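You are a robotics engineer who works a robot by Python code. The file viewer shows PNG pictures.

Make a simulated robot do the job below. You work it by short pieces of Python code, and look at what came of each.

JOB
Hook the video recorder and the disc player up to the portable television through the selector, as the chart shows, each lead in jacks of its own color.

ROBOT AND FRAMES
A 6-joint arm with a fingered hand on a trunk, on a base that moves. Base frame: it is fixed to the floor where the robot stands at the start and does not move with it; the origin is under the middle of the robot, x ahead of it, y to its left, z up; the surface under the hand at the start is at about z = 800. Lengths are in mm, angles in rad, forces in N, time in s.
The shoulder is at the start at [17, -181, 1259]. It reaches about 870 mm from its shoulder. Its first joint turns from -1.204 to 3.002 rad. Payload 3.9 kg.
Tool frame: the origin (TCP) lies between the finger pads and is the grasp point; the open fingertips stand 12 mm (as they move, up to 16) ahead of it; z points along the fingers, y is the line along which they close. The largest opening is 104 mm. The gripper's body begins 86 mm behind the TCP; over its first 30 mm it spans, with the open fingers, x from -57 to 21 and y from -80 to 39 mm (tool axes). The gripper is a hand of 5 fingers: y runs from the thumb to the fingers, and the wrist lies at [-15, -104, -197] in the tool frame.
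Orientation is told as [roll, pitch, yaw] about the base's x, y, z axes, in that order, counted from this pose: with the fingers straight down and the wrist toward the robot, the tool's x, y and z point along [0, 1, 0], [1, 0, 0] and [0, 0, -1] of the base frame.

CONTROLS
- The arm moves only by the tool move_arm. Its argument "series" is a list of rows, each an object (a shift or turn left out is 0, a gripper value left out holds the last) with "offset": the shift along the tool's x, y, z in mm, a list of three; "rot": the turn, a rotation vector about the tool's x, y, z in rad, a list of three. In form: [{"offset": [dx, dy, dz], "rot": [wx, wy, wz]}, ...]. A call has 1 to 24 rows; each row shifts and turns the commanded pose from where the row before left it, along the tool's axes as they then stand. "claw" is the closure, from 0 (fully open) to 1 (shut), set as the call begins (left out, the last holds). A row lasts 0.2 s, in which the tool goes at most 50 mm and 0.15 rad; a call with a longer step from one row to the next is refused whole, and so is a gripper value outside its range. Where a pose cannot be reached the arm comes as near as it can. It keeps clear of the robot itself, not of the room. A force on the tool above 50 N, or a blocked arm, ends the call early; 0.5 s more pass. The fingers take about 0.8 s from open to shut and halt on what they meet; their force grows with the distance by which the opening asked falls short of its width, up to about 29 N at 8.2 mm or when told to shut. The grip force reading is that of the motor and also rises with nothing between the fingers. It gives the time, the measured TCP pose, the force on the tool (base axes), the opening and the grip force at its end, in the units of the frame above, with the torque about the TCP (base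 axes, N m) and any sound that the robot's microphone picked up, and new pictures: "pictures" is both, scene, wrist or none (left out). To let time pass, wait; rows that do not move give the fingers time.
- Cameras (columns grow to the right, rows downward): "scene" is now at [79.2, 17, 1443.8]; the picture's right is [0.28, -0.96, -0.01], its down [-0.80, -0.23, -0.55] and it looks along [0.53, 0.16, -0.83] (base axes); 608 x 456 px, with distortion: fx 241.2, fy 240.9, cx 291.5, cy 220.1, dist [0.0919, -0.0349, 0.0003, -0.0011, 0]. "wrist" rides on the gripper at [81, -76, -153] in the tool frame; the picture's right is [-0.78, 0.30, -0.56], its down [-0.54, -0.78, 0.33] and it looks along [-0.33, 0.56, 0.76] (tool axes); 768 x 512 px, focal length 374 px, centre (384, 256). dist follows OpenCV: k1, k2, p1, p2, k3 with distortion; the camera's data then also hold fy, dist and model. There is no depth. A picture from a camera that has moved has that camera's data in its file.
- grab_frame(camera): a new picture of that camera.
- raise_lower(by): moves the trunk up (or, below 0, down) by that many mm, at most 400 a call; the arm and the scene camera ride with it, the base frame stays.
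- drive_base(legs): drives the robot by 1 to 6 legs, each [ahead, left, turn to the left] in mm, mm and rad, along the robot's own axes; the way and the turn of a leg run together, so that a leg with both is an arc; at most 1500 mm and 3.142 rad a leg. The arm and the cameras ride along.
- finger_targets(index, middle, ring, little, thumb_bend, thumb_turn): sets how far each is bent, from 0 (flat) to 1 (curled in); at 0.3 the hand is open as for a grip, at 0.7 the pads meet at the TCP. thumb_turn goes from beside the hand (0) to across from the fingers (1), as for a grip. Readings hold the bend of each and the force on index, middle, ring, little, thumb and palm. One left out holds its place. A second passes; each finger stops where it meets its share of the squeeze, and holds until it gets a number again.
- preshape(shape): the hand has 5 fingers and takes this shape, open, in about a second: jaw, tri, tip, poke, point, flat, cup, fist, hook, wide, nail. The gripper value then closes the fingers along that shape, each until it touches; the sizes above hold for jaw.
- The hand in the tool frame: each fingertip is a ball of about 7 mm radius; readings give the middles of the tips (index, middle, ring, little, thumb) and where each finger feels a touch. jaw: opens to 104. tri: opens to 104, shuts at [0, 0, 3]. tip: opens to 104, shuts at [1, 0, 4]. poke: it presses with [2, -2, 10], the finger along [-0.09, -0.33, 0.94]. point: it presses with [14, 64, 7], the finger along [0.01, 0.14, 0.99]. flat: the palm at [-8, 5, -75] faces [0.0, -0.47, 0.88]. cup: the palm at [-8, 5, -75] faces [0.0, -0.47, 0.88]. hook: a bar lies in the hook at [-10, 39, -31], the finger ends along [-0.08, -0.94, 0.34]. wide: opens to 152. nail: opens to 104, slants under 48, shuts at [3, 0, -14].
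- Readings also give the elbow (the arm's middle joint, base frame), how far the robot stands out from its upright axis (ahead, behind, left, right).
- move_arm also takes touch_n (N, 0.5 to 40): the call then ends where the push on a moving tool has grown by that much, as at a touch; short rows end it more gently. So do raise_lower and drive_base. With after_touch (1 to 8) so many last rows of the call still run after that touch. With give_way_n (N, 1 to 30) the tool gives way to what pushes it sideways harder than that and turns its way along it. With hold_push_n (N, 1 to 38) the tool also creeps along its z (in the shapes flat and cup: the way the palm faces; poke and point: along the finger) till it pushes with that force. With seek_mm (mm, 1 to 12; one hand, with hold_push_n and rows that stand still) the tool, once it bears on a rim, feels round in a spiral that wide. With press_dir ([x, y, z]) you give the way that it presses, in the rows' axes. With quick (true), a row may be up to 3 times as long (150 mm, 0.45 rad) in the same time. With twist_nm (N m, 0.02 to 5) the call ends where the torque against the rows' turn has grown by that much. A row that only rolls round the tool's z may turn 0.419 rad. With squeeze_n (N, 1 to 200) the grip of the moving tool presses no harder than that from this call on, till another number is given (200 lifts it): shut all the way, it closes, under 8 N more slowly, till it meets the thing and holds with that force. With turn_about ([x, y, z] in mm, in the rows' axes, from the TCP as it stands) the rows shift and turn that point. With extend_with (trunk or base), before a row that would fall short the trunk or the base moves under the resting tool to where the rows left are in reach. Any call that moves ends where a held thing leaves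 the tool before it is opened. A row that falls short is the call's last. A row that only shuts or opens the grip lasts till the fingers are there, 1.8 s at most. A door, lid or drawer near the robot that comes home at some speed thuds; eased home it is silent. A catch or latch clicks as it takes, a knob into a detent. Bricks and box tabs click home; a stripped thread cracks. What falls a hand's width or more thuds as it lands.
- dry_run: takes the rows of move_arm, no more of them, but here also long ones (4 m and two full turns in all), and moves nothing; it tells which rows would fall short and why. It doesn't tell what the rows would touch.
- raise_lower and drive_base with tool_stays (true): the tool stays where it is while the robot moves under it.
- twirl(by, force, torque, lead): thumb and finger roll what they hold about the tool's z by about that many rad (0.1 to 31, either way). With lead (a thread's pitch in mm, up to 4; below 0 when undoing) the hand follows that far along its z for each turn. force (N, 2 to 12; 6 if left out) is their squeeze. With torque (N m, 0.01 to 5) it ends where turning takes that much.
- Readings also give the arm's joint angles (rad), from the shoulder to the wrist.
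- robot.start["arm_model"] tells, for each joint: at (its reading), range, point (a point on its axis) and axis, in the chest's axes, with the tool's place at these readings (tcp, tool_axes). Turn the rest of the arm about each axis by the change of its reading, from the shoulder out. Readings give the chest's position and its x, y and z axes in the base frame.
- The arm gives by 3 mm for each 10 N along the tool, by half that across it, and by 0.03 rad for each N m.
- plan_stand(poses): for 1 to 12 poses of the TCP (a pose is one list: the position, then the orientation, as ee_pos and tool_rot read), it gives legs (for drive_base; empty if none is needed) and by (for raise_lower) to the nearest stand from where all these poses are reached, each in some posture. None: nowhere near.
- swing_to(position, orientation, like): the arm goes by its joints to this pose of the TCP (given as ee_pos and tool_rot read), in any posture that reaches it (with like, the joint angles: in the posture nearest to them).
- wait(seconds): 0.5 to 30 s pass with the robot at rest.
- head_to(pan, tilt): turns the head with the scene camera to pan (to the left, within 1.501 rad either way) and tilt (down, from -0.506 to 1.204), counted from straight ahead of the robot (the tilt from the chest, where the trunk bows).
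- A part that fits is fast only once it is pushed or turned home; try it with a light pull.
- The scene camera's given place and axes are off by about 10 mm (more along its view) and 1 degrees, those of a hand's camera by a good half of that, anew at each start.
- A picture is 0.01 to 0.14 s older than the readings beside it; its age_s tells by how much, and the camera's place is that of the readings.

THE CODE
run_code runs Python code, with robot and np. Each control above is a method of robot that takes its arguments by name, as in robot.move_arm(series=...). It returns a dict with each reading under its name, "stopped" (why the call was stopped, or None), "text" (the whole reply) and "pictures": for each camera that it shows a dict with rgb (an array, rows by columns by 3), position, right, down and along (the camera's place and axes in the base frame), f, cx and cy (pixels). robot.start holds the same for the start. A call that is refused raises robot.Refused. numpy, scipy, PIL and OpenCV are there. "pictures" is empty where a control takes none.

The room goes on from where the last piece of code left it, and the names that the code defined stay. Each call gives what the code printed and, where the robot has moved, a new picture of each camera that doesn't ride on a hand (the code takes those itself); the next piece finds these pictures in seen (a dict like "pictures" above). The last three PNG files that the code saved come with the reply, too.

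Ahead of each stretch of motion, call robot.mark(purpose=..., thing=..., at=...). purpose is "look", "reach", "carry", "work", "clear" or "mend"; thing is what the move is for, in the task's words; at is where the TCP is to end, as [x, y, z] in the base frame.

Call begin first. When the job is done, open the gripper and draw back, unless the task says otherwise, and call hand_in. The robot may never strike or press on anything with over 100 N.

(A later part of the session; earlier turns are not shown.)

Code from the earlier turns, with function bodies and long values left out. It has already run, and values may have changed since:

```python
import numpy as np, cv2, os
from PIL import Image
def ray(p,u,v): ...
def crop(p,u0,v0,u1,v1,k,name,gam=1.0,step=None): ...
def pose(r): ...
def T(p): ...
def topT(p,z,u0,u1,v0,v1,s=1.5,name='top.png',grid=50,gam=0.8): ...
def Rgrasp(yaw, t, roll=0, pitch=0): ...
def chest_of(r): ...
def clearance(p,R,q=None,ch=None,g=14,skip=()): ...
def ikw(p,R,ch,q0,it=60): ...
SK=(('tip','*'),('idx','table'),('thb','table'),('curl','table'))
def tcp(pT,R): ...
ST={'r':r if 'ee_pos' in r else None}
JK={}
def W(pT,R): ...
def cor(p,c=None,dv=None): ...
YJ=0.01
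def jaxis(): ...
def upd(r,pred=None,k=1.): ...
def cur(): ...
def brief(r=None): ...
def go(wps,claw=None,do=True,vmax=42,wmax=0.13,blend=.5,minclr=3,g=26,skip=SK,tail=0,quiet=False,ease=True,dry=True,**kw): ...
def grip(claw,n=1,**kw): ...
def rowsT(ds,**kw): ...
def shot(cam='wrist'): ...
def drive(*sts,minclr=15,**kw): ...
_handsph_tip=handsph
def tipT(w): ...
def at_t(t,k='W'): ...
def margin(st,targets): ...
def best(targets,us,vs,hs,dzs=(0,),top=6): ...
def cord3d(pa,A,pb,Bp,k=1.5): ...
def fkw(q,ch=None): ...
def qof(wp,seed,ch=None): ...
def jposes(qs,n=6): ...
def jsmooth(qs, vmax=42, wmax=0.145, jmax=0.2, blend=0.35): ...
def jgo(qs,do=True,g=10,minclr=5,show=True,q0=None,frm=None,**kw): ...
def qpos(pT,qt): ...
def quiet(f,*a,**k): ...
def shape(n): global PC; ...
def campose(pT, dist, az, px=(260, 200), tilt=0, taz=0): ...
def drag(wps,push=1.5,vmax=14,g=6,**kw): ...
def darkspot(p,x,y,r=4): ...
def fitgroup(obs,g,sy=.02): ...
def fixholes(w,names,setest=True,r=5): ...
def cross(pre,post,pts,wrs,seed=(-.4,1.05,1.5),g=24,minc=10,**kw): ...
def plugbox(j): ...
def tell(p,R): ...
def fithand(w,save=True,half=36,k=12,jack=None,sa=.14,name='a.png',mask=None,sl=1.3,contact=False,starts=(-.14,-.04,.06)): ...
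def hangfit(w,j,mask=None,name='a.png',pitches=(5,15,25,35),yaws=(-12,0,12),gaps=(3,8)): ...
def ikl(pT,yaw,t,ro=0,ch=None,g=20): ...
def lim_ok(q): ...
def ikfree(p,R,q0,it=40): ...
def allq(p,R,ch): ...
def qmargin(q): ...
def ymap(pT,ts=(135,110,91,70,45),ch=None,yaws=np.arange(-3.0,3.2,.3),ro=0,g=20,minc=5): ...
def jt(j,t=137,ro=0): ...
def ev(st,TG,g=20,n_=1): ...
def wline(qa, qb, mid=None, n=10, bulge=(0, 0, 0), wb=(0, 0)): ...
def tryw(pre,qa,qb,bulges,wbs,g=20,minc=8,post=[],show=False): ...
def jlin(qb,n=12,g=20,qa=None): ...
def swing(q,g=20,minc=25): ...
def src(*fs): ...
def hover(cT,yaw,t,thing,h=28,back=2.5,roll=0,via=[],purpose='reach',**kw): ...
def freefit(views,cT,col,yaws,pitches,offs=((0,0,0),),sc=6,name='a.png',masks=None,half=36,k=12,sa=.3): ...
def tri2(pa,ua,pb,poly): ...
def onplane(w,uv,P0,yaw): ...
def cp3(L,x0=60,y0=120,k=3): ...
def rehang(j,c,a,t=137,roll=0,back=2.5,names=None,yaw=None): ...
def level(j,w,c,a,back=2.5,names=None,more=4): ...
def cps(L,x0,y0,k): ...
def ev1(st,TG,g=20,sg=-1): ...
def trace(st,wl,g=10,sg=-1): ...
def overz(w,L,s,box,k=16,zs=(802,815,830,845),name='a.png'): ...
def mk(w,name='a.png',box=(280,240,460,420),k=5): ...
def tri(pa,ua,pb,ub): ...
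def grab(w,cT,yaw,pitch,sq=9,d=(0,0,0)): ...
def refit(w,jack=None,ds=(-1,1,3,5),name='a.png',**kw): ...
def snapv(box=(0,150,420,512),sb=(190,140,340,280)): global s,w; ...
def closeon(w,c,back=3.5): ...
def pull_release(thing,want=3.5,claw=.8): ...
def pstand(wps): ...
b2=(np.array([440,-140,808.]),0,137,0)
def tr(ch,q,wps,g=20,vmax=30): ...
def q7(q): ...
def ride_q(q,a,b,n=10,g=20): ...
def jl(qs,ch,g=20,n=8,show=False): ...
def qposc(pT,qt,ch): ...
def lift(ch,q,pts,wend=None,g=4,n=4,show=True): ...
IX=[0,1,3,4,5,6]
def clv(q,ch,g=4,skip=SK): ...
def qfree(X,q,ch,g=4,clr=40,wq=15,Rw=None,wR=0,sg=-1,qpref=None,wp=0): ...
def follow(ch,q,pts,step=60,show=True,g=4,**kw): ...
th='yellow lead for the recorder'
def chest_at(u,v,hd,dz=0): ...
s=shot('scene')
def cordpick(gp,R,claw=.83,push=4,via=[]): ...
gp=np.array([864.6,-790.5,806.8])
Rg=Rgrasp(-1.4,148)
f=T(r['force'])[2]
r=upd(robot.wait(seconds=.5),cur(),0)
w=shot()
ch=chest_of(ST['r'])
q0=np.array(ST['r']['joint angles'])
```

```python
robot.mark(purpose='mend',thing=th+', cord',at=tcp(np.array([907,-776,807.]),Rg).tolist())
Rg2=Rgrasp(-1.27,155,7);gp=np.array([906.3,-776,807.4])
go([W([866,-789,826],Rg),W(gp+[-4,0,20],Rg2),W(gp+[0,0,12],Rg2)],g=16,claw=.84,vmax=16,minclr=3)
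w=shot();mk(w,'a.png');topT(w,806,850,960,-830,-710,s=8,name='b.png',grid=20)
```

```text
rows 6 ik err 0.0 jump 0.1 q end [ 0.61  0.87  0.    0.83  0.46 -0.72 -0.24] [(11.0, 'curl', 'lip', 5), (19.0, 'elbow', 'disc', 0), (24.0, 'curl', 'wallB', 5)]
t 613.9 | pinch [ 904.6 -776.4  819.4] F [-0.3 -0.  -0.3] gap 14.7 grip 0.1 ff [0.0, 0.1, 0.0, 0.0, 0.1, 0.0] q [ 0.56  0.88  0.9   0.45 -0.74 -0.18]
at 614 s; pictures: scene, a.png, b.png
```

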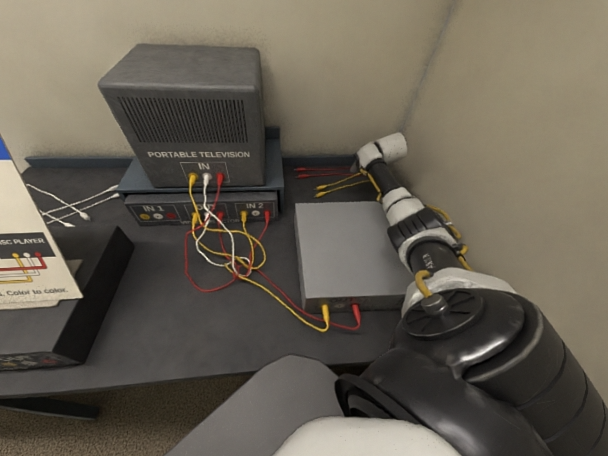

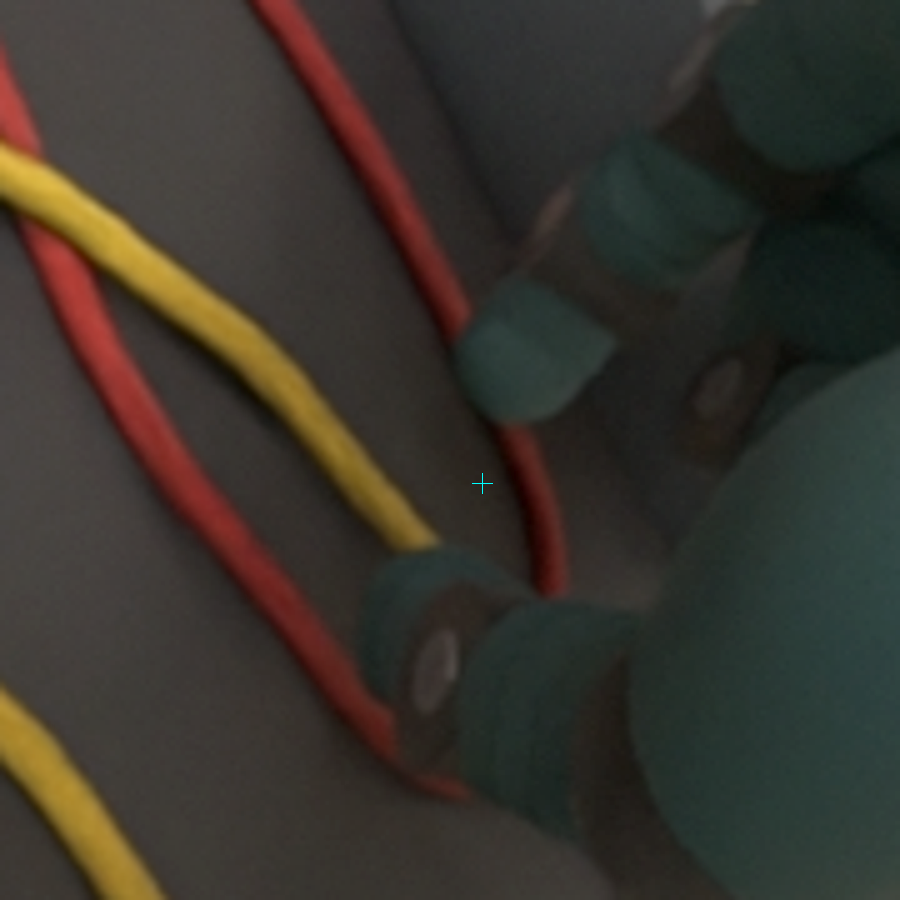

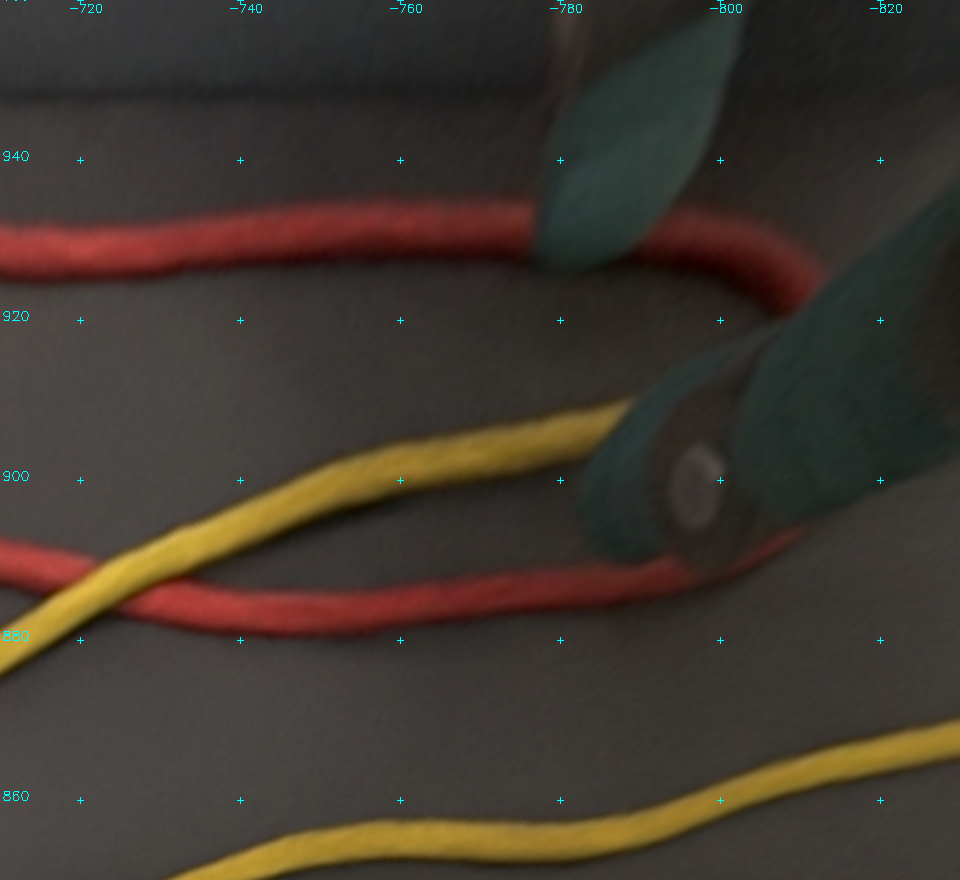

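```python
gp=np.array([906,-776,807.4])
r=go([W(gp,Rg2)],vmax=8,tail=2,minclr=0,quiet=True,g=16,ease=False)
grip(1.0,n=4,squeeze_n=12)
w=shot();mk(w,'a.png')
```

```text
t 615.3 | pinch [ 905.7 -775.8  811.4] F [-2.5  2.3  7.9] gap 13.7 grip 0.0 ff [0.0, 0.0, 0.0, 0.1, 0.0, 0.1] q [ 0.59  0.86  0.84  0.44 -0.72 -0.22]
   miss [-0.3  0.2  4. ]
t 617.0 | pinch [ 906.7 -776.7  808.9] F [-2.5 -0.2  5.8] gap 0.2 grip 12.1 ff [0.1, 0.1, 0.0, 0.1, 0.0, 0.0] q [ 0.59  0.86  0.84  0.44 -0.71 -0.22]
at 617 s; pictures: scene, a.png
```

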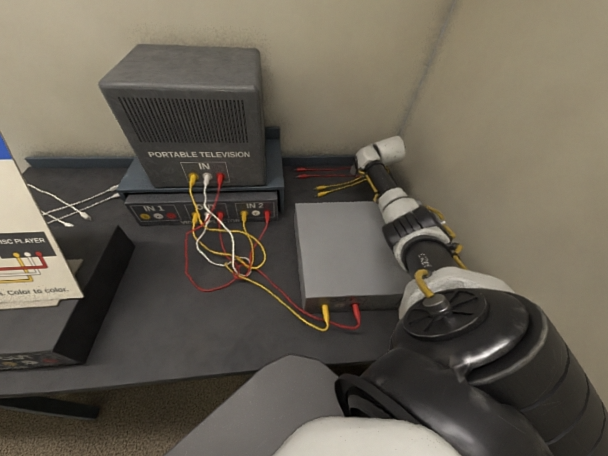

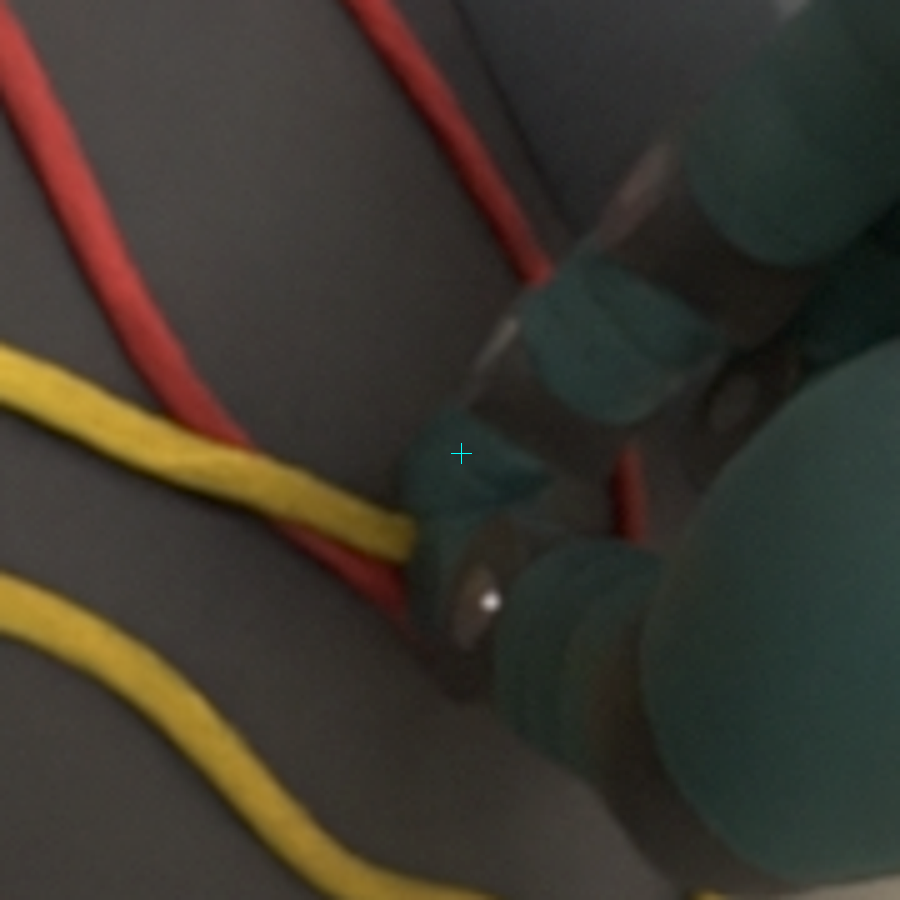

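```python
ST['est']=pose(ST['r'])
go([W([898,-774,830],Rg2),W([872,-745,868],Rgrasp(-1.2,156,0))],g=4,vmax=20,minclr=-5)
w=shot();mk(w,'a.png');topT(w,803,760,970,-880,-580,s=3.6,name='b.png')
```

```text
rows 6 ik err 0.0 jump 0.1 q end [ 0.46  0.98  0.    1.18  0.57 -1.03 -0.17] [(12.0, 'curl', 'lip', 0), (27.0, 'curl', 'wallB', 0), (34.0, 'elbow', 'disc', 0)]
t 618.8 | pinch [ 869.7 -744.2  864.3] F [ 0.2  1.  -0.5] gap 0.2 grip 12.3 ff [0.1, 0.0, 0.1, 0.0, 0.1, 0.0] q [ 0.43  0.99  1.23  0.57 -1.04 -0.12]
   miss [-2.2  0.8 -3.7]
at 619 s; pictures: scene, a.png, b.png
```

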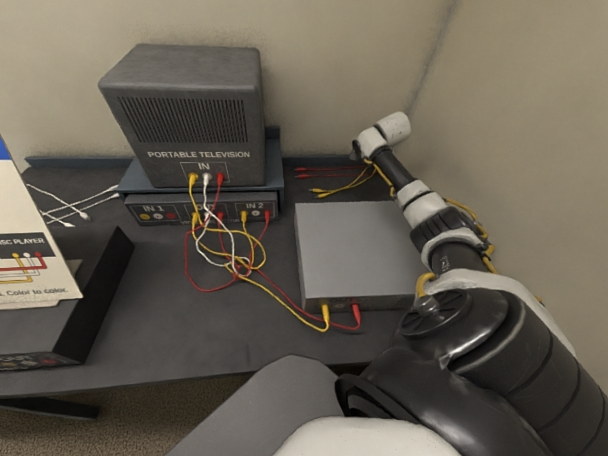

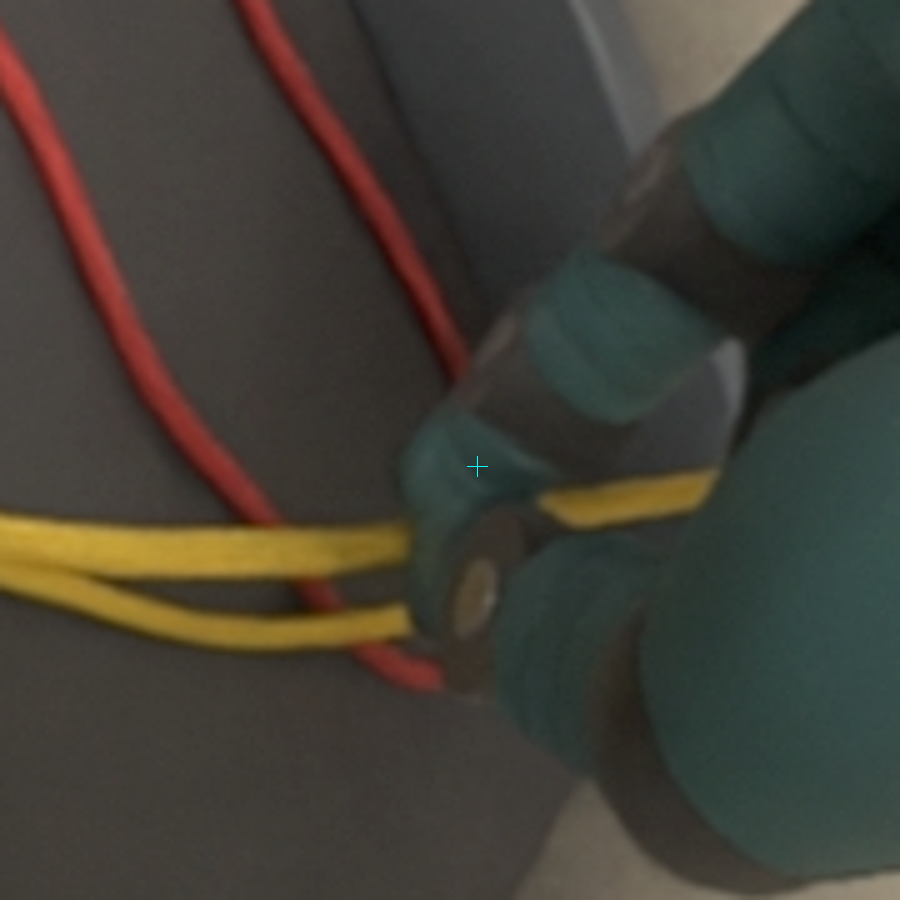

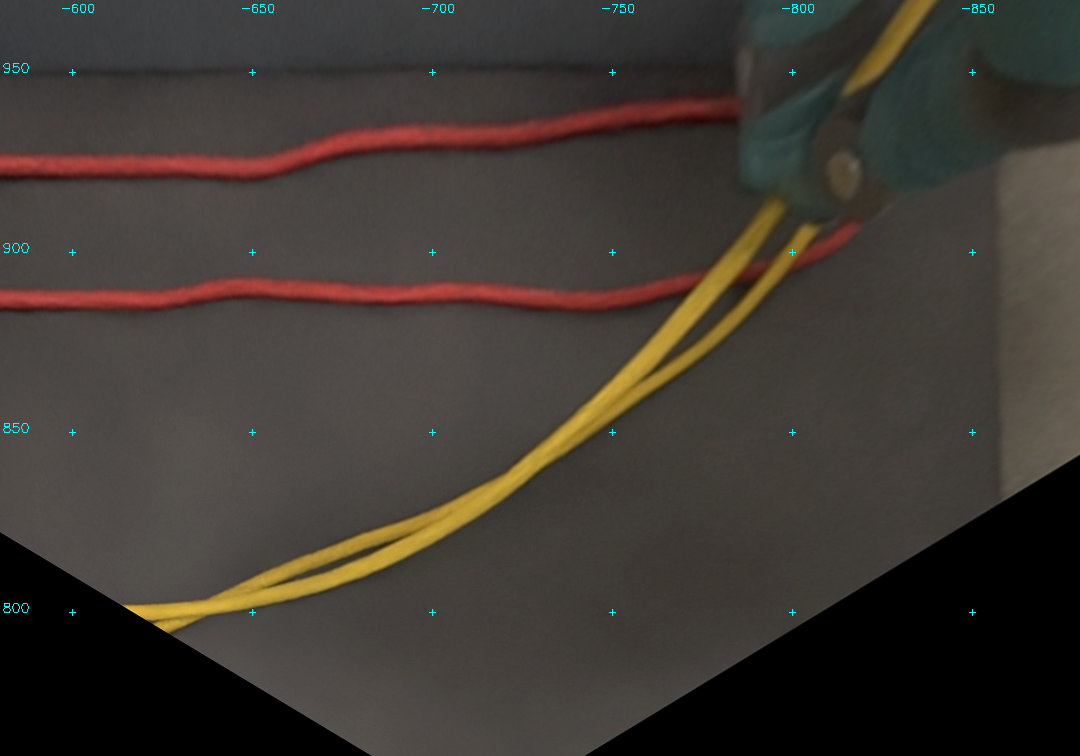

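```python
ch=chest_of(ST['r']);q0=np.array(ST['r']['joint angles'])
qs=follow(ch,q0,[[820,-680,980],[780,-620,1150],[740,-580,1300]],step=70,clr=60)
I=(-20,0,.3,0)
ev(I,{'i1Y':(JK['i1Y']-15*jaxis(),YJ+.06,137,35),'i1Yp':(JK['i1Y']-45*jaxis()+[0,-15,10],YJ+.06,137,35),'i1W':jt('i1W',137,12),'i1R':jt('i1R'),'b1':([590,-140,808],0,137,0),'b1b':([590,-140,808],.5,137,0),'b1c':([590,-140,808],-.5,137,0),'b2':b2},n_=2)
```

```text
[ 844. -710.  926.] [ 0.45  1.04  1.42  0.62 -1.29 -0.11] e0 z [ 0.1 -0.4 -0.9] (60.0, 'elbow', 'wallR')
    [ 820. -679.  982.] [ 0.51  1.07  1.58  0.64 -1.49 -0.1 ] e0 z [ 0.1 -0.4 -0.9] (60.0, 'elbow', 'wallR')
    [ 805. -657. 1045.] [ 0.59  1.1   1.72  0.65 -1.61 -0.09] e0 z [ 0.2 -0.4 -0.9] (60.0, 'elbow', 'wallR')
    [ 790. -635. 1108.] [ 0.68  1.12  1.85  0.66 -1.68 -0.09] e0 z [ 0.3 -0.4 -0.9] (60.0, 'elbow', 'wallR')
    [ 774. -614. 1172.] [ 0.76  1.14  1.96  0.67 -1.7  -0.08] e0 z [ 0.4 -0.4 -0.8] (60.0, 'elbow', 'wallR')
    [ 757. -597. 1236.] [ 0.86  1.16  2.06  0.67 -1.68 -0.08] e0 z [ 0.6 -0.4 -0.7] (60.0, 'elbow', 'wallR')
    [ 740. -580. 1300.] [ 0.96  1.16  2.13  0.66 -1.62 -0.08] e0 z [ 0.7 -0.3 -0.6] (63.0, 'elbow', 'wallR')
stand (-20, 0, 0.3, 0)
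  i1Y    [0.46, 0.43, 1.11, 1.8, -0.95, -2.07] m0.59 [(6.0, 'curl', 'sel'), (10.0, 'idx', 'rec')] | [0.52, 0.35, 0.63, -1.16, 1.06, 0.59] m0.53 [(-4.0, 'hub', 'table'), (6.0, 'curl', 'sel')]
  i1Yp   [0.31, 0.5, 1.32, 1.83, -0.9, -1.98] m0.61 [(12.0, 'idx', 'rec'), (29.0, 'cam', 'table')] | [0.36, 0.4, 0.87, -1.13, 1.01, 0.69] m0.53 [(3.0, 'hub', 'table'), (12.0, 'idx', 'rec')]
  i1W    [0.38, 0.39, 1.41, 1.15, -0.95, -1.71] m0.52 [(9.0, 'curl', 'sel'), (19.0, 'idx', 'rec')] | [0.42, 0.44, 0.97, -1.63, 0.88, 0.92] m0.59 [(9.0, 'curl', 'sel'), (19.0, 'idx', 'rec')]
  i1R    [0.38, 0.39, 1.46, 0.93, -1.04, -1.67] m0.52 [(10.0, 'curl', 'sel'), (31.0, 'thb', 'p_oY')] | [0.42, 0.5, 1.06, -1.87, 0.91, 1.04] m0.65 [(10.0, 'curl', 'sel'), (31.0, 'thb', 'p_oY')]
  b1     [0.12, 0.44, 1.67, 0.94, -0.94, -1.61] m0.48 [(44.0, 'cam', 'table'), (52.0, 'curl', 'rec')] | [0.16, 0.55, 1.27, -1.79, 0.81, 1.08] m0.61 [(44.0, 'cam', 'table'), (52.0, 'curl', 'rec')]
  b1b    [0.34, 0.54, 1.36, 1.39, -1.31, -2.2] m0.66 [(44.0, 'cam', 'table'), (44.0, 'thb', 'p_oY')] | [0.39, 0.56, 0.89, -1.63, 1.29, 0.5] m0.69 [(44.0, 'cam', 'table'), (44.0, 'thb', 'p_oY')]
  b1c    [0.1, 0.16, 1.7, 0.18, -0.83, -1.02] m0.20 [(16.0, 'hub', 'chart'), (30.0, 'idx', 'rec')] | [0.11, 0.49, 1.54, -2.58, 0.68, 2.07] m0.28 [(30.0, 'idx', 'rec'), (44.0, 'cam', 'table')]
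  b2     [-0.38, 0.51, 2.14, 0.78, -0.76, -1.39] m0.37 [(45.0, 'palm', 'chart'), (46.0, 'palm', 'table')] | [-0.36, 0.73, 1.78, -1.79, 0.53, 1.31] m0.73 [(45.0, 'palm', 'chart'), (46.0, 'palm', 'table')]
at 619 s; pictures: none, as the robot has not moved
```

```python
qs=follow(ch,q0,[[820,-680,980],[780,-620,1150],[760,-585,1300]],step=70,clr=72,qpref=[1.1,1.0,1.8,.8,-1.8,-.1],wp=3)
robot.mark(purpose='carry',thing=th,at=tcp(np.array([600,-140,1260.]),Rg).tolist())
jgo(qs,g=4,do=False,show=False,vmax=30)
r=jgo(qs,g=4,show=False,vmax=30,minclr=25)
snapv((0,0,768,512),(220,60,460,300))
```

```text
[ 844. -710.  925.] [ 0.53  1.02  1.36  0.63 -1.34 -0.11] e0 z [ 0.  -0.4 -0.9] (71.0, 'elbow', 'wallR')
    [ 820. -680.  981.] [ 0.6   1.04  1.51  0.67 -1.55 -0.1 ] e0 z [ 0.  -0.4 -0.9] (72.0, 'elbow', 'wallR')
    [ 805. -658. 1043.] [ 0.68  1.07  1.64  0.7  -1.67 -0.09] e0 z [ 0.1 -0.4 -0.9] (72.0, 'elbow', 'wallR')
    [ 790. -636. 1106.] [ 0.76  1.09  1.76  0.73 -1.74 -0.09] e0 z [ 0.2 -0.4 -0.9] (72.0, 'elbow', 'wallR')
    [ 777. -616. 1169.] [ 0.86  1.11  1.87  0.75 -1.76 -0.08] e0 z [ 0.3 -0.3 -0.9] (73.0, 'elbow', 'wallR')
    [ 769. -600. 1234.] [ 0.96  1.12  1.94  0.75 -1.72 -0.08] e0 z [ 0.5 -0.3 -0.8] (75.0, 'elbow', 'wallR')
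    [ 760. -585. 1300.] [ 1.07  1.1   1.98  0.74 -1.65 -0.08] e0 z [ 0.7 -0.2 -0.7] (82.0, 'elbow', 'wallR')
rows 18 [(58.0, 'elbow', 'disc', 0), (58.0, 'palm', 'wallB', 0), (72.0, 'elbow', 'wallR', 0)]
every row is in reach
rows 18 [(58.0, 'elbow', 'disc', 0), (58.0, 'palm', 'wallB', 0), (72.0, 'elbow', 'wallR', 0)]
t 623.6 | pinch [ 759.9 -586.4 1299.5] F [-0.2 -0.3 -0.8] gap 0.2 grip 12.0 ff [0.0, 0.0, 0.0, 0.0, 0.0, 0.1] q [ 1.07  1.1   2.    0.74 -1.66 -0.07]
at 624 s; pictures: scene, a.png, b.png
```

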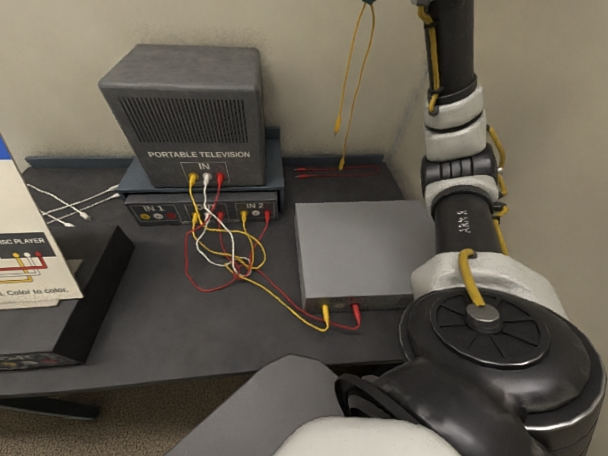

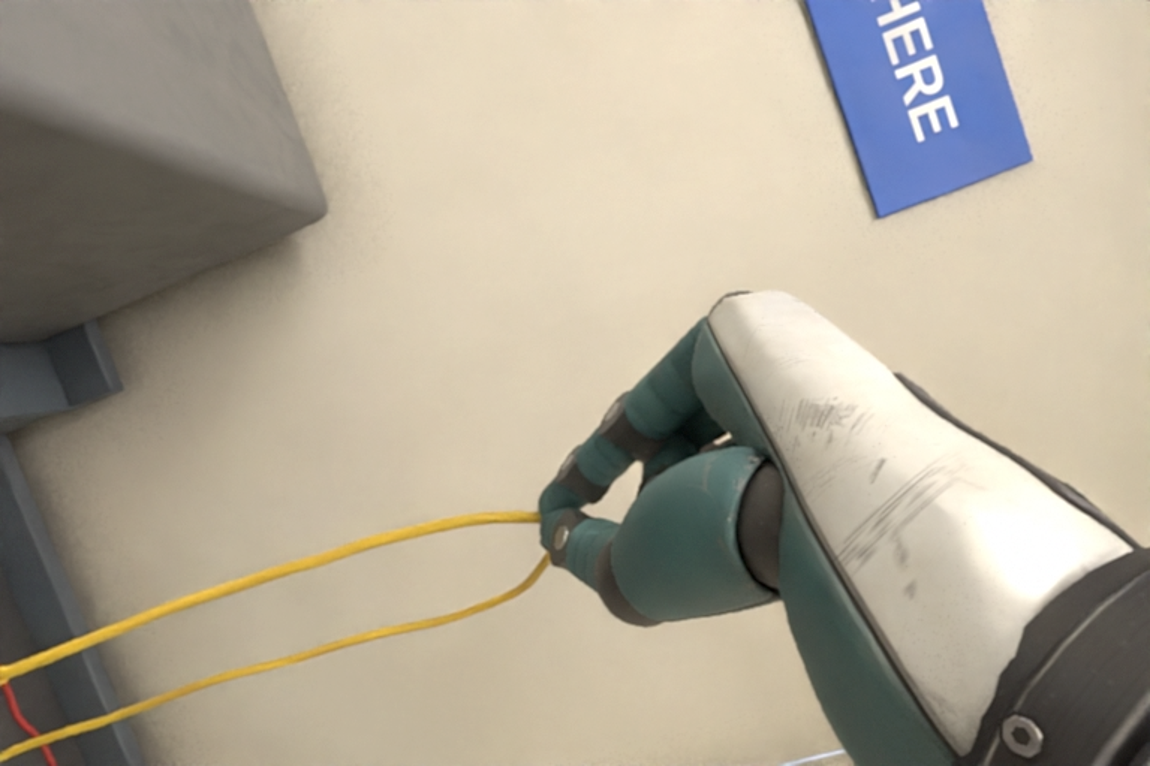

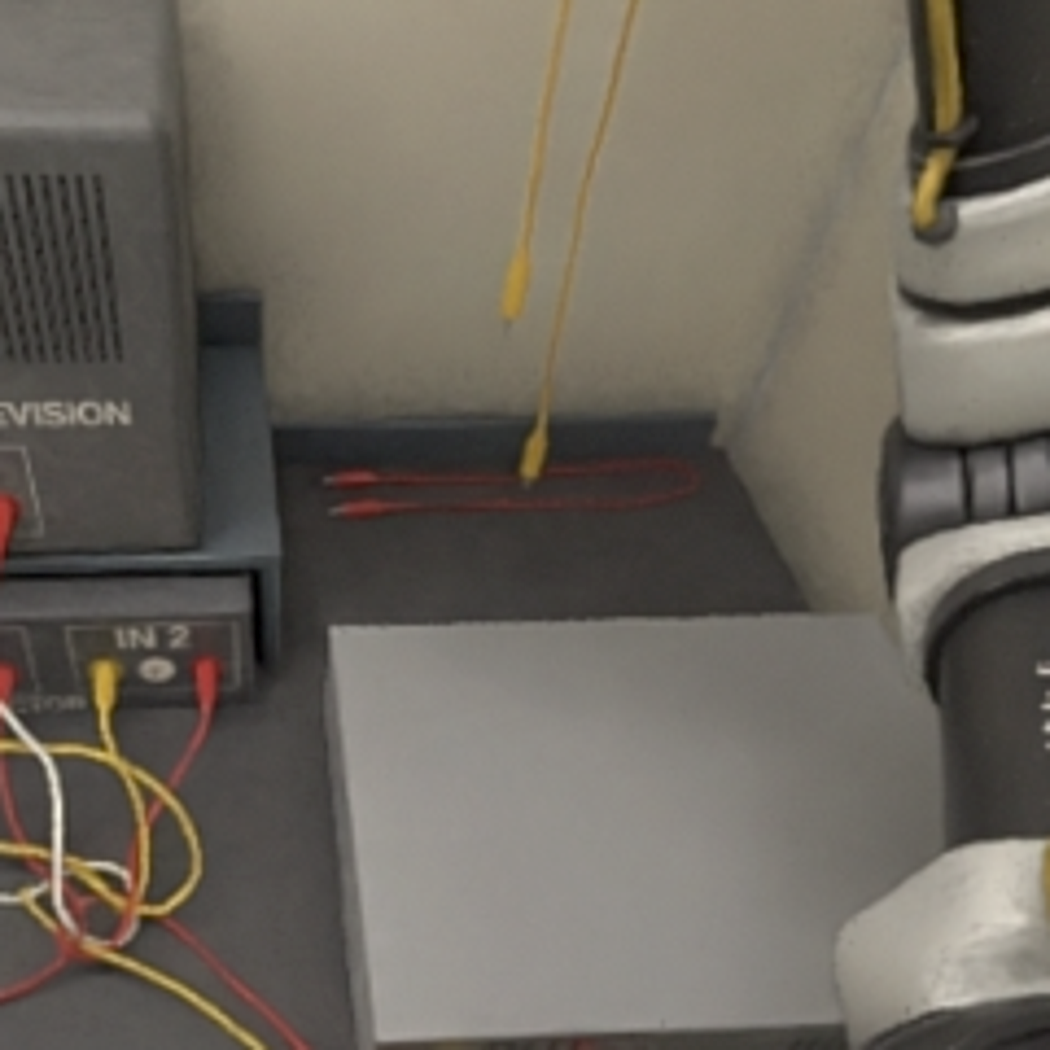

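```python
def atu(p,uv,u):
    o,d=ray(cor(p),*uv);o=T(o);d=T(d);return o+d*(u-o[0])/d[0]
for nm,xy in (('S',(508,325)),('L',(527,488))):
    uv=cps([xy],220,60,1050/240)[0];print(nm,[atu(s,uv,u).round(0).tolist() for u in (750,770,790)])
print('S tail',tri(w,cps([(5,673)],0,0,1150/768)[0],s,cps([(523,245)],220,60,1050/240)[0]))
q0=np.array(ST['r']['joint angles']);chI=chest_at(*I);ch0=chest_at(73,-425,.605,0)
qr=qof((cur()[0]+[0,0,80],cur()[1]),q0,ch0);print(qr.round(2),ride_q(qr,(73,-425,.605,0),I,g=4))
qs=follow(chI,qr,[[540,-300,1380],[560,-150,1330],[600,-135,1250],[520,-140,1120],[400,-150,980],[320,-170,840]],step=80,clr=45,qpref=[0,.5,2.0,.8,-1.2,-1.3],wp=4)
```

```text
S [[750.0, -581.0, 1048.0], [770.0, -587.0, 1037.0], [790.0, -592.0, 1025.0]]
L [[750.0, -615.0, 931.0], [770.0, -622.0, 915.0], [790.0, -629.0, 899.0]]
tri gap 1.8
S tail [ 730.68  -577.057 1103.577]
[ 1.03  1.03  0.    1.95  0.68 -1.65 -0.12] (((93.0, 'elbow', 'wallR'), [760.0, -586.0, 1379.0, -0.82]), [760.0, -586.0, 1379.0, -0.82], [587.0, -360.0, 1379.0, -1.13])
    [ 541. -301. 1380.] [ 0.99  1.04  2.2   0.75 -1.74 -0.18] e0 z [ 0.7 -0.4 -0.6] (258.0, 'elbow', 'disc')
    [ 549. -230. 1357.] [ 0.94  0.93  2.27  0.8  -1.67 -0.25] e0 z [ 0.7 -0.3 -0.6] (237.0, 'elbow', 'disc')
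    [ 559. -160. 1333.] [ 0.89  0.79  2.29  0.85 -1.58 -0.31] e0 z [ 0.8 -0.1 -0.6] (185.0, 'idx', 'chart')
    [ 589. -139. 1273.] [ 0.8   0.71  2.19  0.85 -1.52 -0.38] e0 z [ 0.7 -0.  -0.7] (134.0, 'idx', 'chart')
    [ 574. -137. 1208.] [ 0.67  0.71  2.23  0.88 -1.57 -0.43] e0 z [ 0.6 -0.1 -0.8] (78.0, 'idx', 'chart')
    [ 535. -139. 1144.] [ 0.53  0.75  2.32  0.93 -1.64 -0.43] e0 z [ 0.5 -0.1 -0.8] (43.0, 'idx', 'chart')
    [ 490. -143. 1085.] [ 0.43  0.78  2.35  1.05 -1.75 -0.39] e1 z [ 0.3 -0.2 -0.9] (43.0, 'curl', 'chart')
    [ 441. -147. 1028.] [ 0.33  0.78  2.35  1.19 -1.84 -0.41] e0 z [ 0.2 -0.2 -1. ] (45.0, 'palm', 'chart')
    [ 394. -152.  969.] [ 0.18  0.77  2.35  1.24 -1.85 -0.44] e0 z [-0.  -0.2 -1. ] (48.0, 'palm', 'chart')
    [ 357. -161.  905.] [ 0.03  0.72  2.27  1.23 -1.83 -0.5 ] e0 z [-0.2 -0.2 -1. ] (55.0, 'palm', 'chart')
    [ 320. -170.  840.] [-0.1   0.65  2.16  1.19 -1.79 -0.56] e0 z [-0.3 -0.2 -0.9] (67.0, 'palm', 'chart')
at 624 s; pictures: none, as the robot has not moved
```

```python
r=upd(robot.raise_lower(by=80));brief();print(r['chest position'],r['chest axes'][0])
r=drive(I)
s=shot('scene')
```

```text
t 628.4 | pinch [ 759.8 -586.7 1332.2] F [ 0.  -0.3 -0.7] gap 0.2 grip 11.8 ff [0.0, 0.0, 0.0, 0.0, 0.0, 0.1] q [ 1.08  1.03  1.97  0.68 -1.69 -0.13]
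   >> stops so far: 1
   >> stopped: the arm was blocked (the scanner: something stands in the trunk's way); the commanded pose is now the measured one
[171.3, -406.9, 1210.1] [0.6538, 0.7546, -0.0556]
ride (144.0, 'elbow', 'wallR')
t 631.7 | pinch [ 585.3 -360.6 1334.5] F [ 0.1  1.3 -1.3] gap 0.2 grip 11.8 ff [0.0, 0.1, 0.0, 0.1, 0.0, 0.0] q [ 1.09  1.03  1.97  0.68 -1.69 -0.13]
   >> stops so far: 1
   base [-20.  -0.] 0.306
at 632 s; pictures: scene
```

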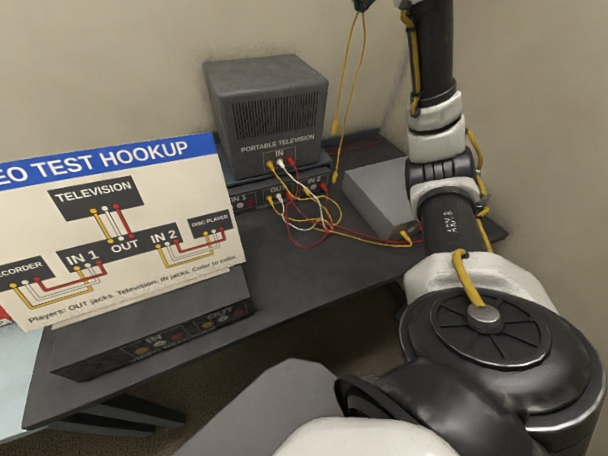

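```python
r=upd(robot.raise_lower(by=47));brief();print(r['chest position'],r['chest axes'][0]);assert not r['stopped']
ch=chest_of(ST['r']);q0=np.array(ST['r']['joint angles'])
qs=follow(ch,q0,[[545,-300,1380],[555,-160,1350],[585,-135,1250]],step=70,clr=45,qpref=[0,.5,2.0,.8,-1.2,-1.3],wp=4)
jgo(qs,g=4,do=False,show=False,vmax=26)
```

```text
t 634.8 | pinch [ 585.5 -361.9 1379.8] F [ 0.3 -0.2 -0.3] gap 0.2 grip 12.0 ff [0.0, 0.1, 0.0, 0.0, 0.1, 0.0] q [ 1.07  0.98  1.95  0.63 -1.7  -0.16]
   >> stops so far: 1
[-35.2, -23.8, 1257.9] [0.8504, 0.5256, -0.0263]
    [ 547. -304. 1380.] [ 1.02  0.97  2.17  0.69 -1.77 -0.22] e0 z [ 0.6 -0.4 -0.7] (253.0, 'elbow', 'disc')
    [ 549. -242. 1368.] [ 0.98  0.89  2.25  0.74 -1.72 -0.28] e0 z [ 0.7 -0.3 -0.6] (239.0, 'elbow', 'disc')
    [ 554. -180. 1354.] [ 0.95  0.78  2.29  0.79 -1.64 -0.34] e0 z [ 0.8 -0.1 -0.6] (212.0, 'idx', 'chart')
    [ 567. -150. 1309.] [ 0.86  0.71  2.27  0.81 -1.6  -0.4 ] e0 z [ 0.8 -0.1 -0.6] (161.0, 'idx', 'chart')
    [ 585. -135. 1250.] [ 0.77  0.66  2.21  0.82 -1.56 -0.46] e0 z [ 0.7 -0.  -0.7] (111.0, 'idx', 'chart')
rows 14 [(111.0, 'idx', 'chart', 13), (148.0, 'idx', 'tv', 13), (206.0, 'elbow', 'disc', 13), (293.0, 'elbow', 'p_dY', 3)]
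every row is in reach
at 635 s; pictures: scene
```

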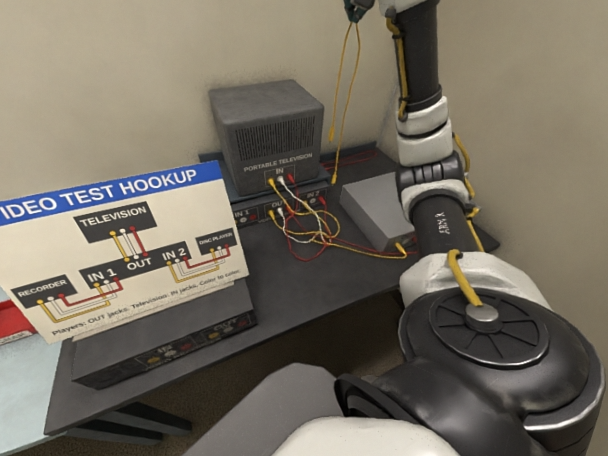

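```python
qs=follow(ch,q0,[[545,-300,1380],[555,-135,1350],[582,-112,1255]],step=70,clr=45,qpref=[0,.5,2.0,.8,-1.2,-1.3],wp=4,show=False)
r=jgo(qs,g=4,show=False,vmax=26,minclr=25)
snapv((0,0,768,512),(140,20,360,280))
```

```text
rows 15 [(104.0, 'idx', 'chart', 14), (155.0, 'idx', 'tv', 14), (210.0, 'elbow', 'disc', 14), (294.0, 'elbow', 'p_dY', 3)]
t 638.5 | pinch [ 581.7 -110.4 1256.1] F [-0.3  0.1 -0.4] gap 0.2 grip 12.1 ff [0.0, 0.0, 0.0, 0.1, 0.1, 0.1] q [ 0.78  0.6   2.22  0.83 -1.56 -0.46]
   >> stops so far: 1
at 639 s; pictures: scene, a.png, b.png
```

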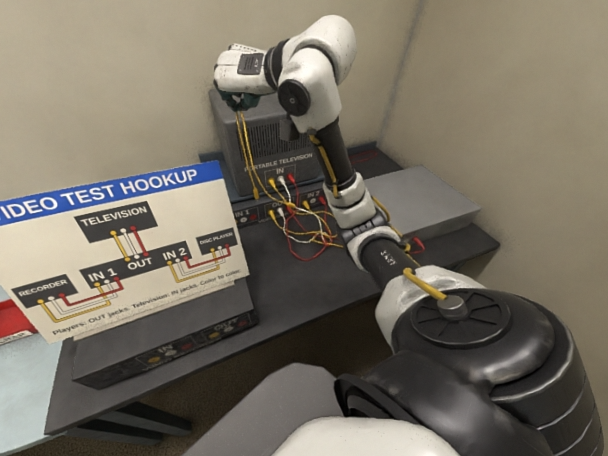

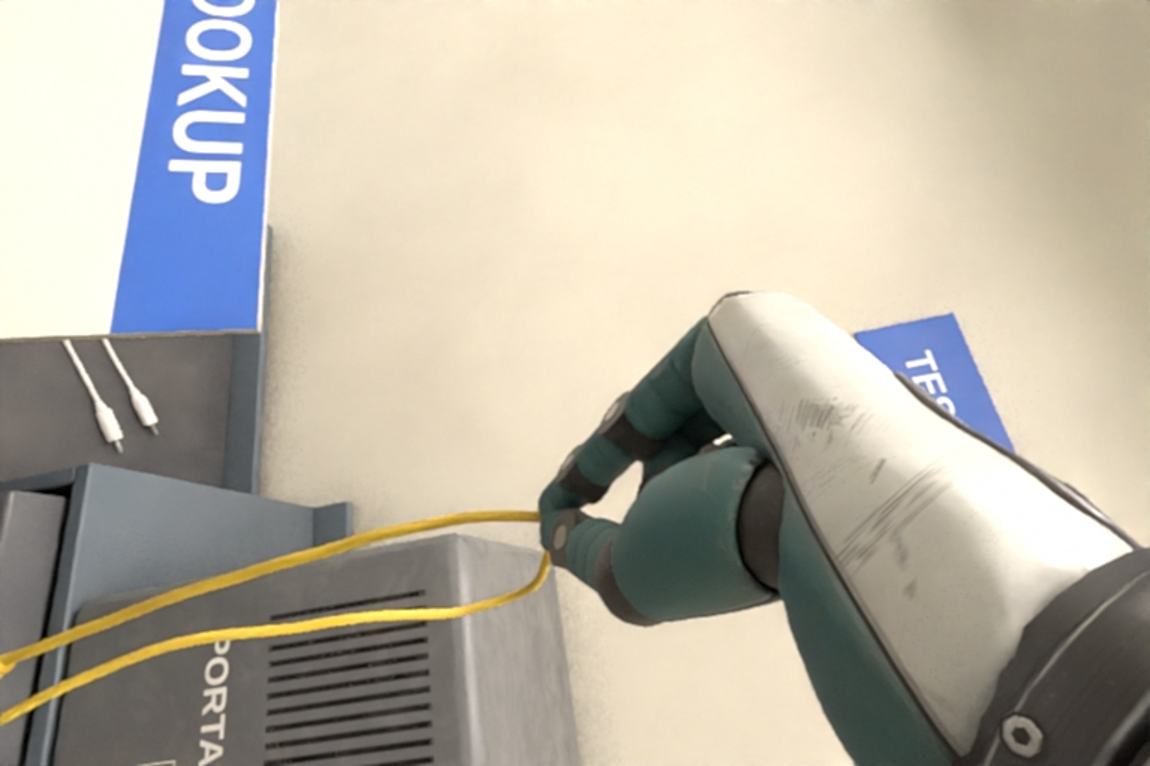

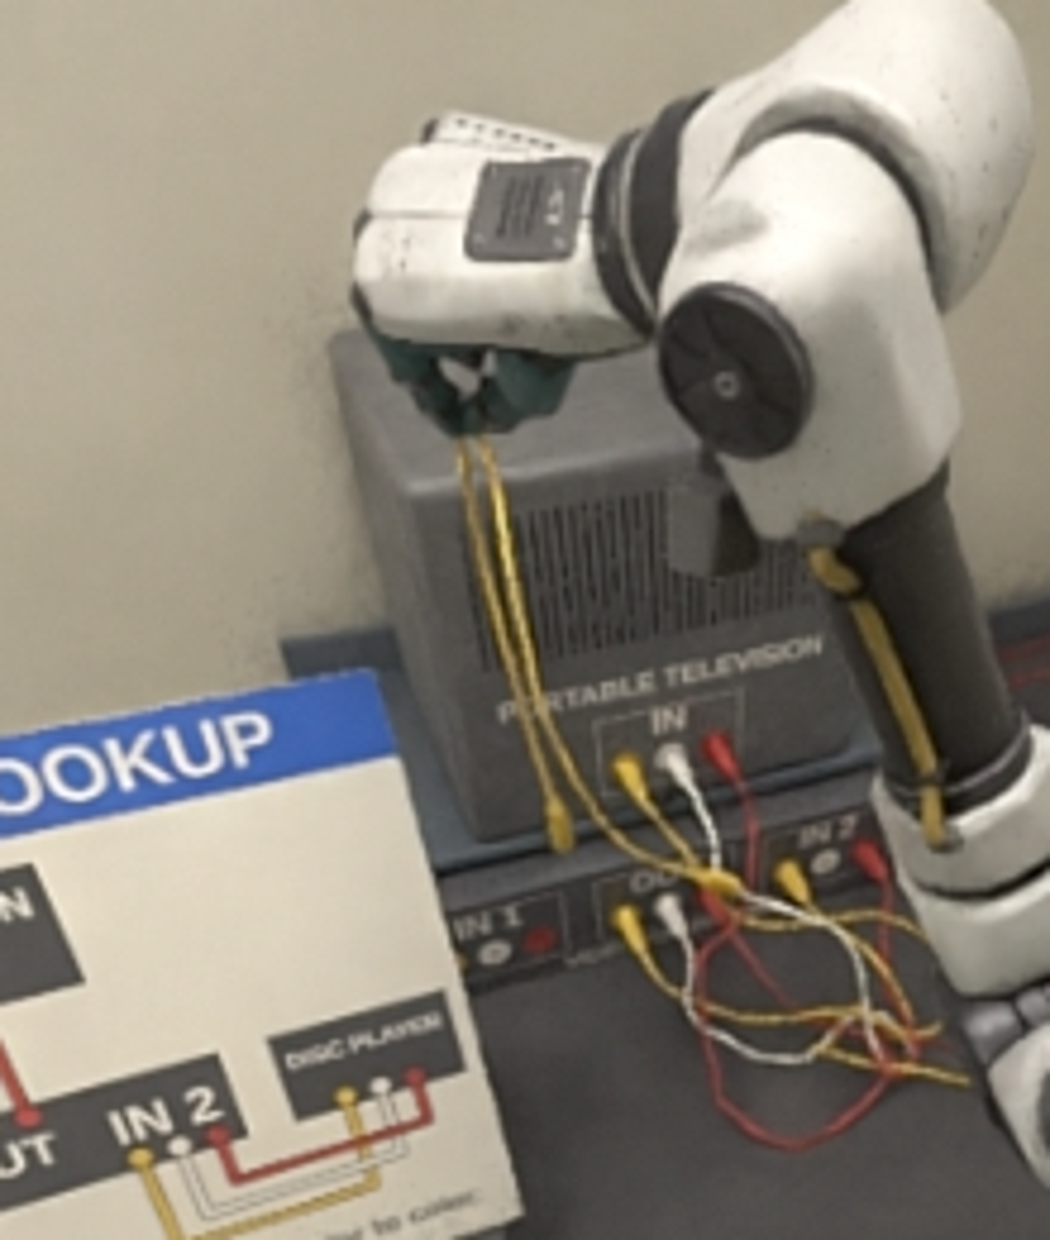

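```python
robot.mark(purpose='mend',thing=th+', lift the plug off the other cord',at=tcp(np.array([570,-90,1350.]),Rg).tolist())
q0=np.array(ST['r']['joint angles'])
qs=follow(ch,q0,[[575,-100,1320],[565,-85,1365]],step=60,clr=45,show=False)
r=jgo(qs,g=4,show=False,vmax=20,minclr=25)
snapv((0,0,768,512),(140,0,360,260))
```

```text
rows 8 [(111.0, 'idx', 'chart', 0), (162.0, 'idx', 'tv', 0), (213.0, 'elbow', 'disc', 0), (236.0, 'elbow', 'table', 5)]
t 642.3 | pinch [ 564.5  -85.5 1364.5] F [ 0.   0.5 -0.5] gap 0.2 grip 12.3 ff [0.0, 0.0, 0.0, 0.0, 0.0, 0.0] q [ 0.96  0.54  2.25  0.81 -1.49 -0.48]
   >> stops so far: 1
at 643 s; pictures: scene, a.png, b.png
```

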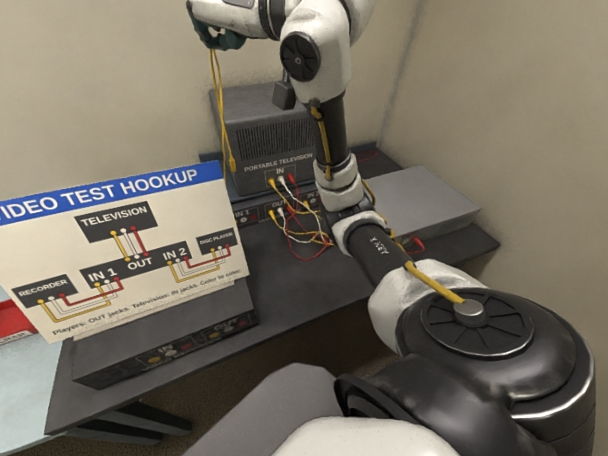

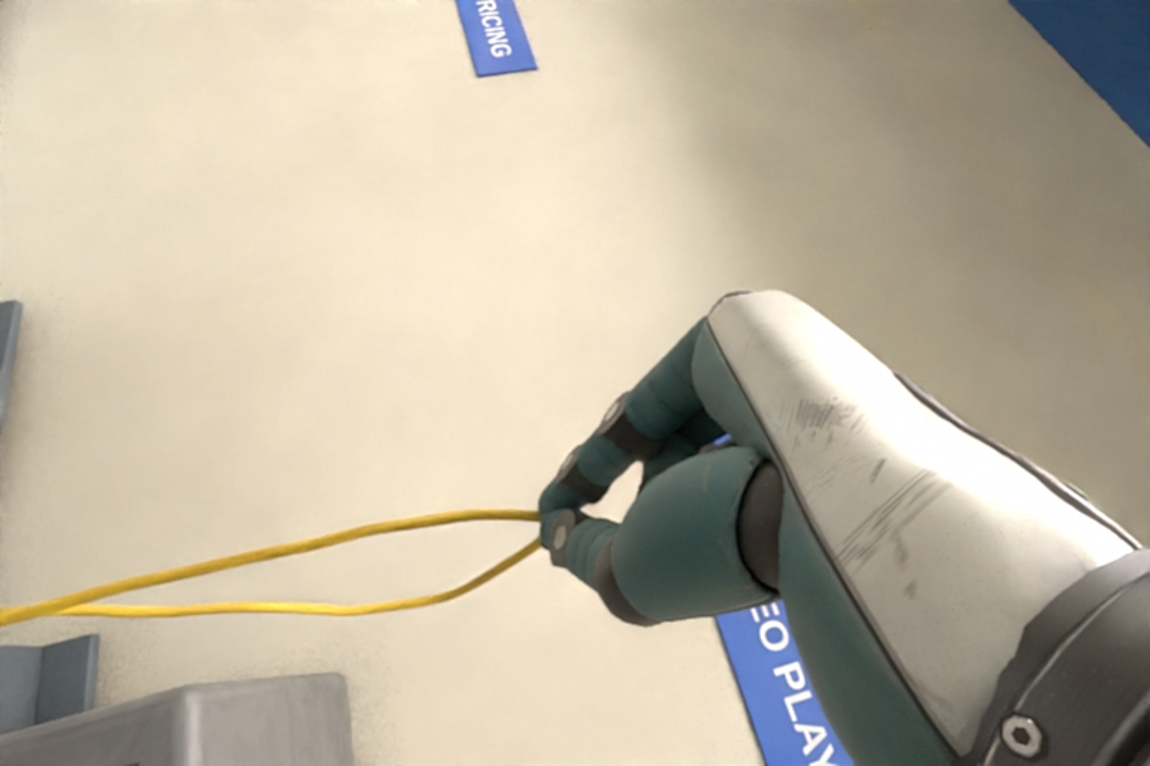

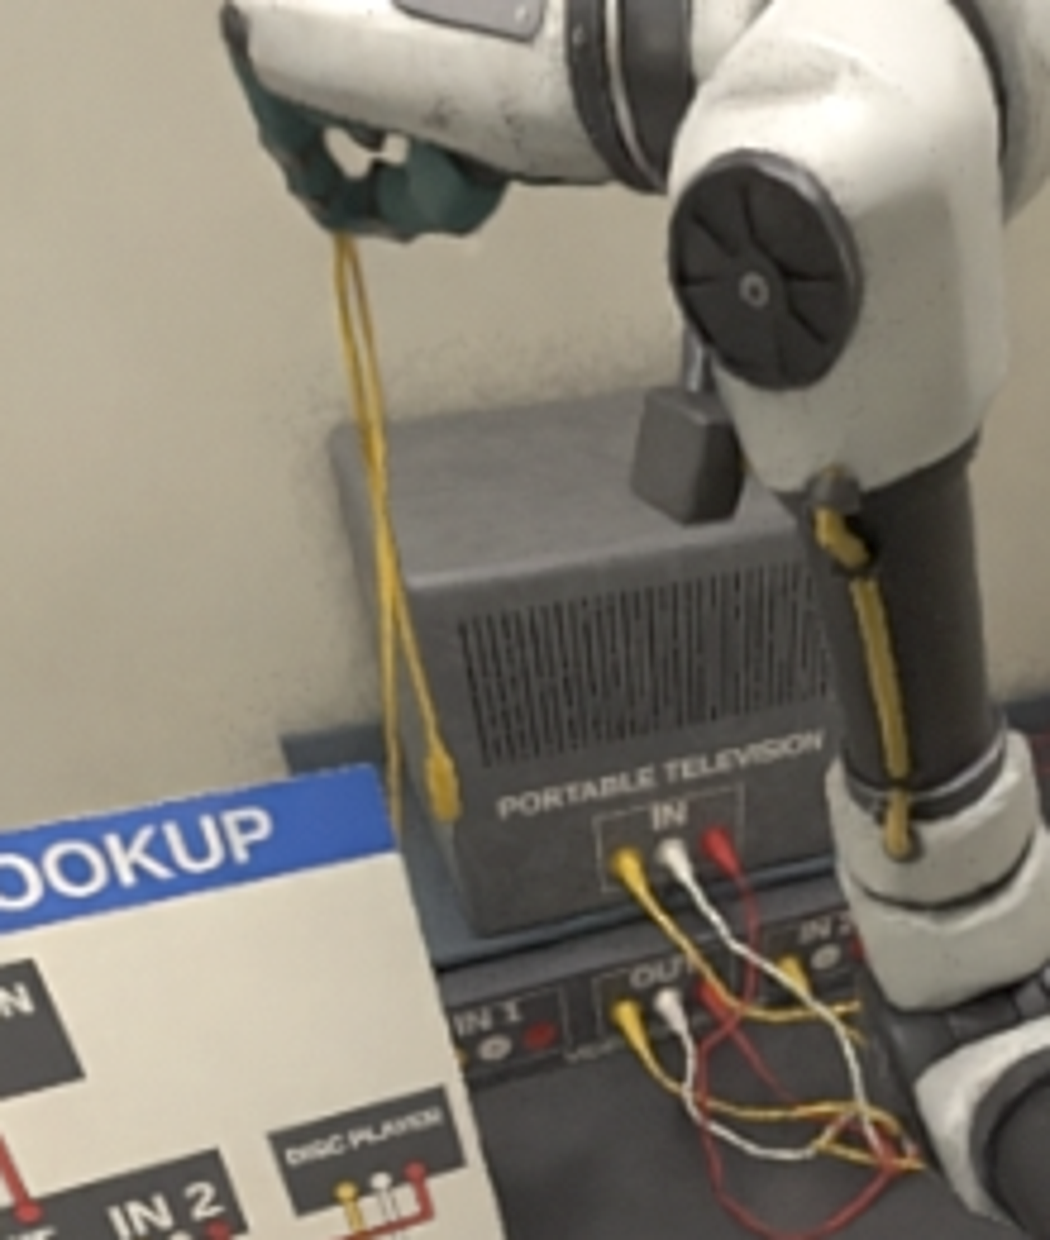

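```python
upd(robot.wait(seconds=1.5),cur(),0)
ss=[shot('scene') for i in range(3)]
Image.fromarray(np.hstack([crop(p,190,30,290,250,4,None,.8) for p in ss])).save('a.png')
```

```text
at 647 s; pictures: scene, a.png
```

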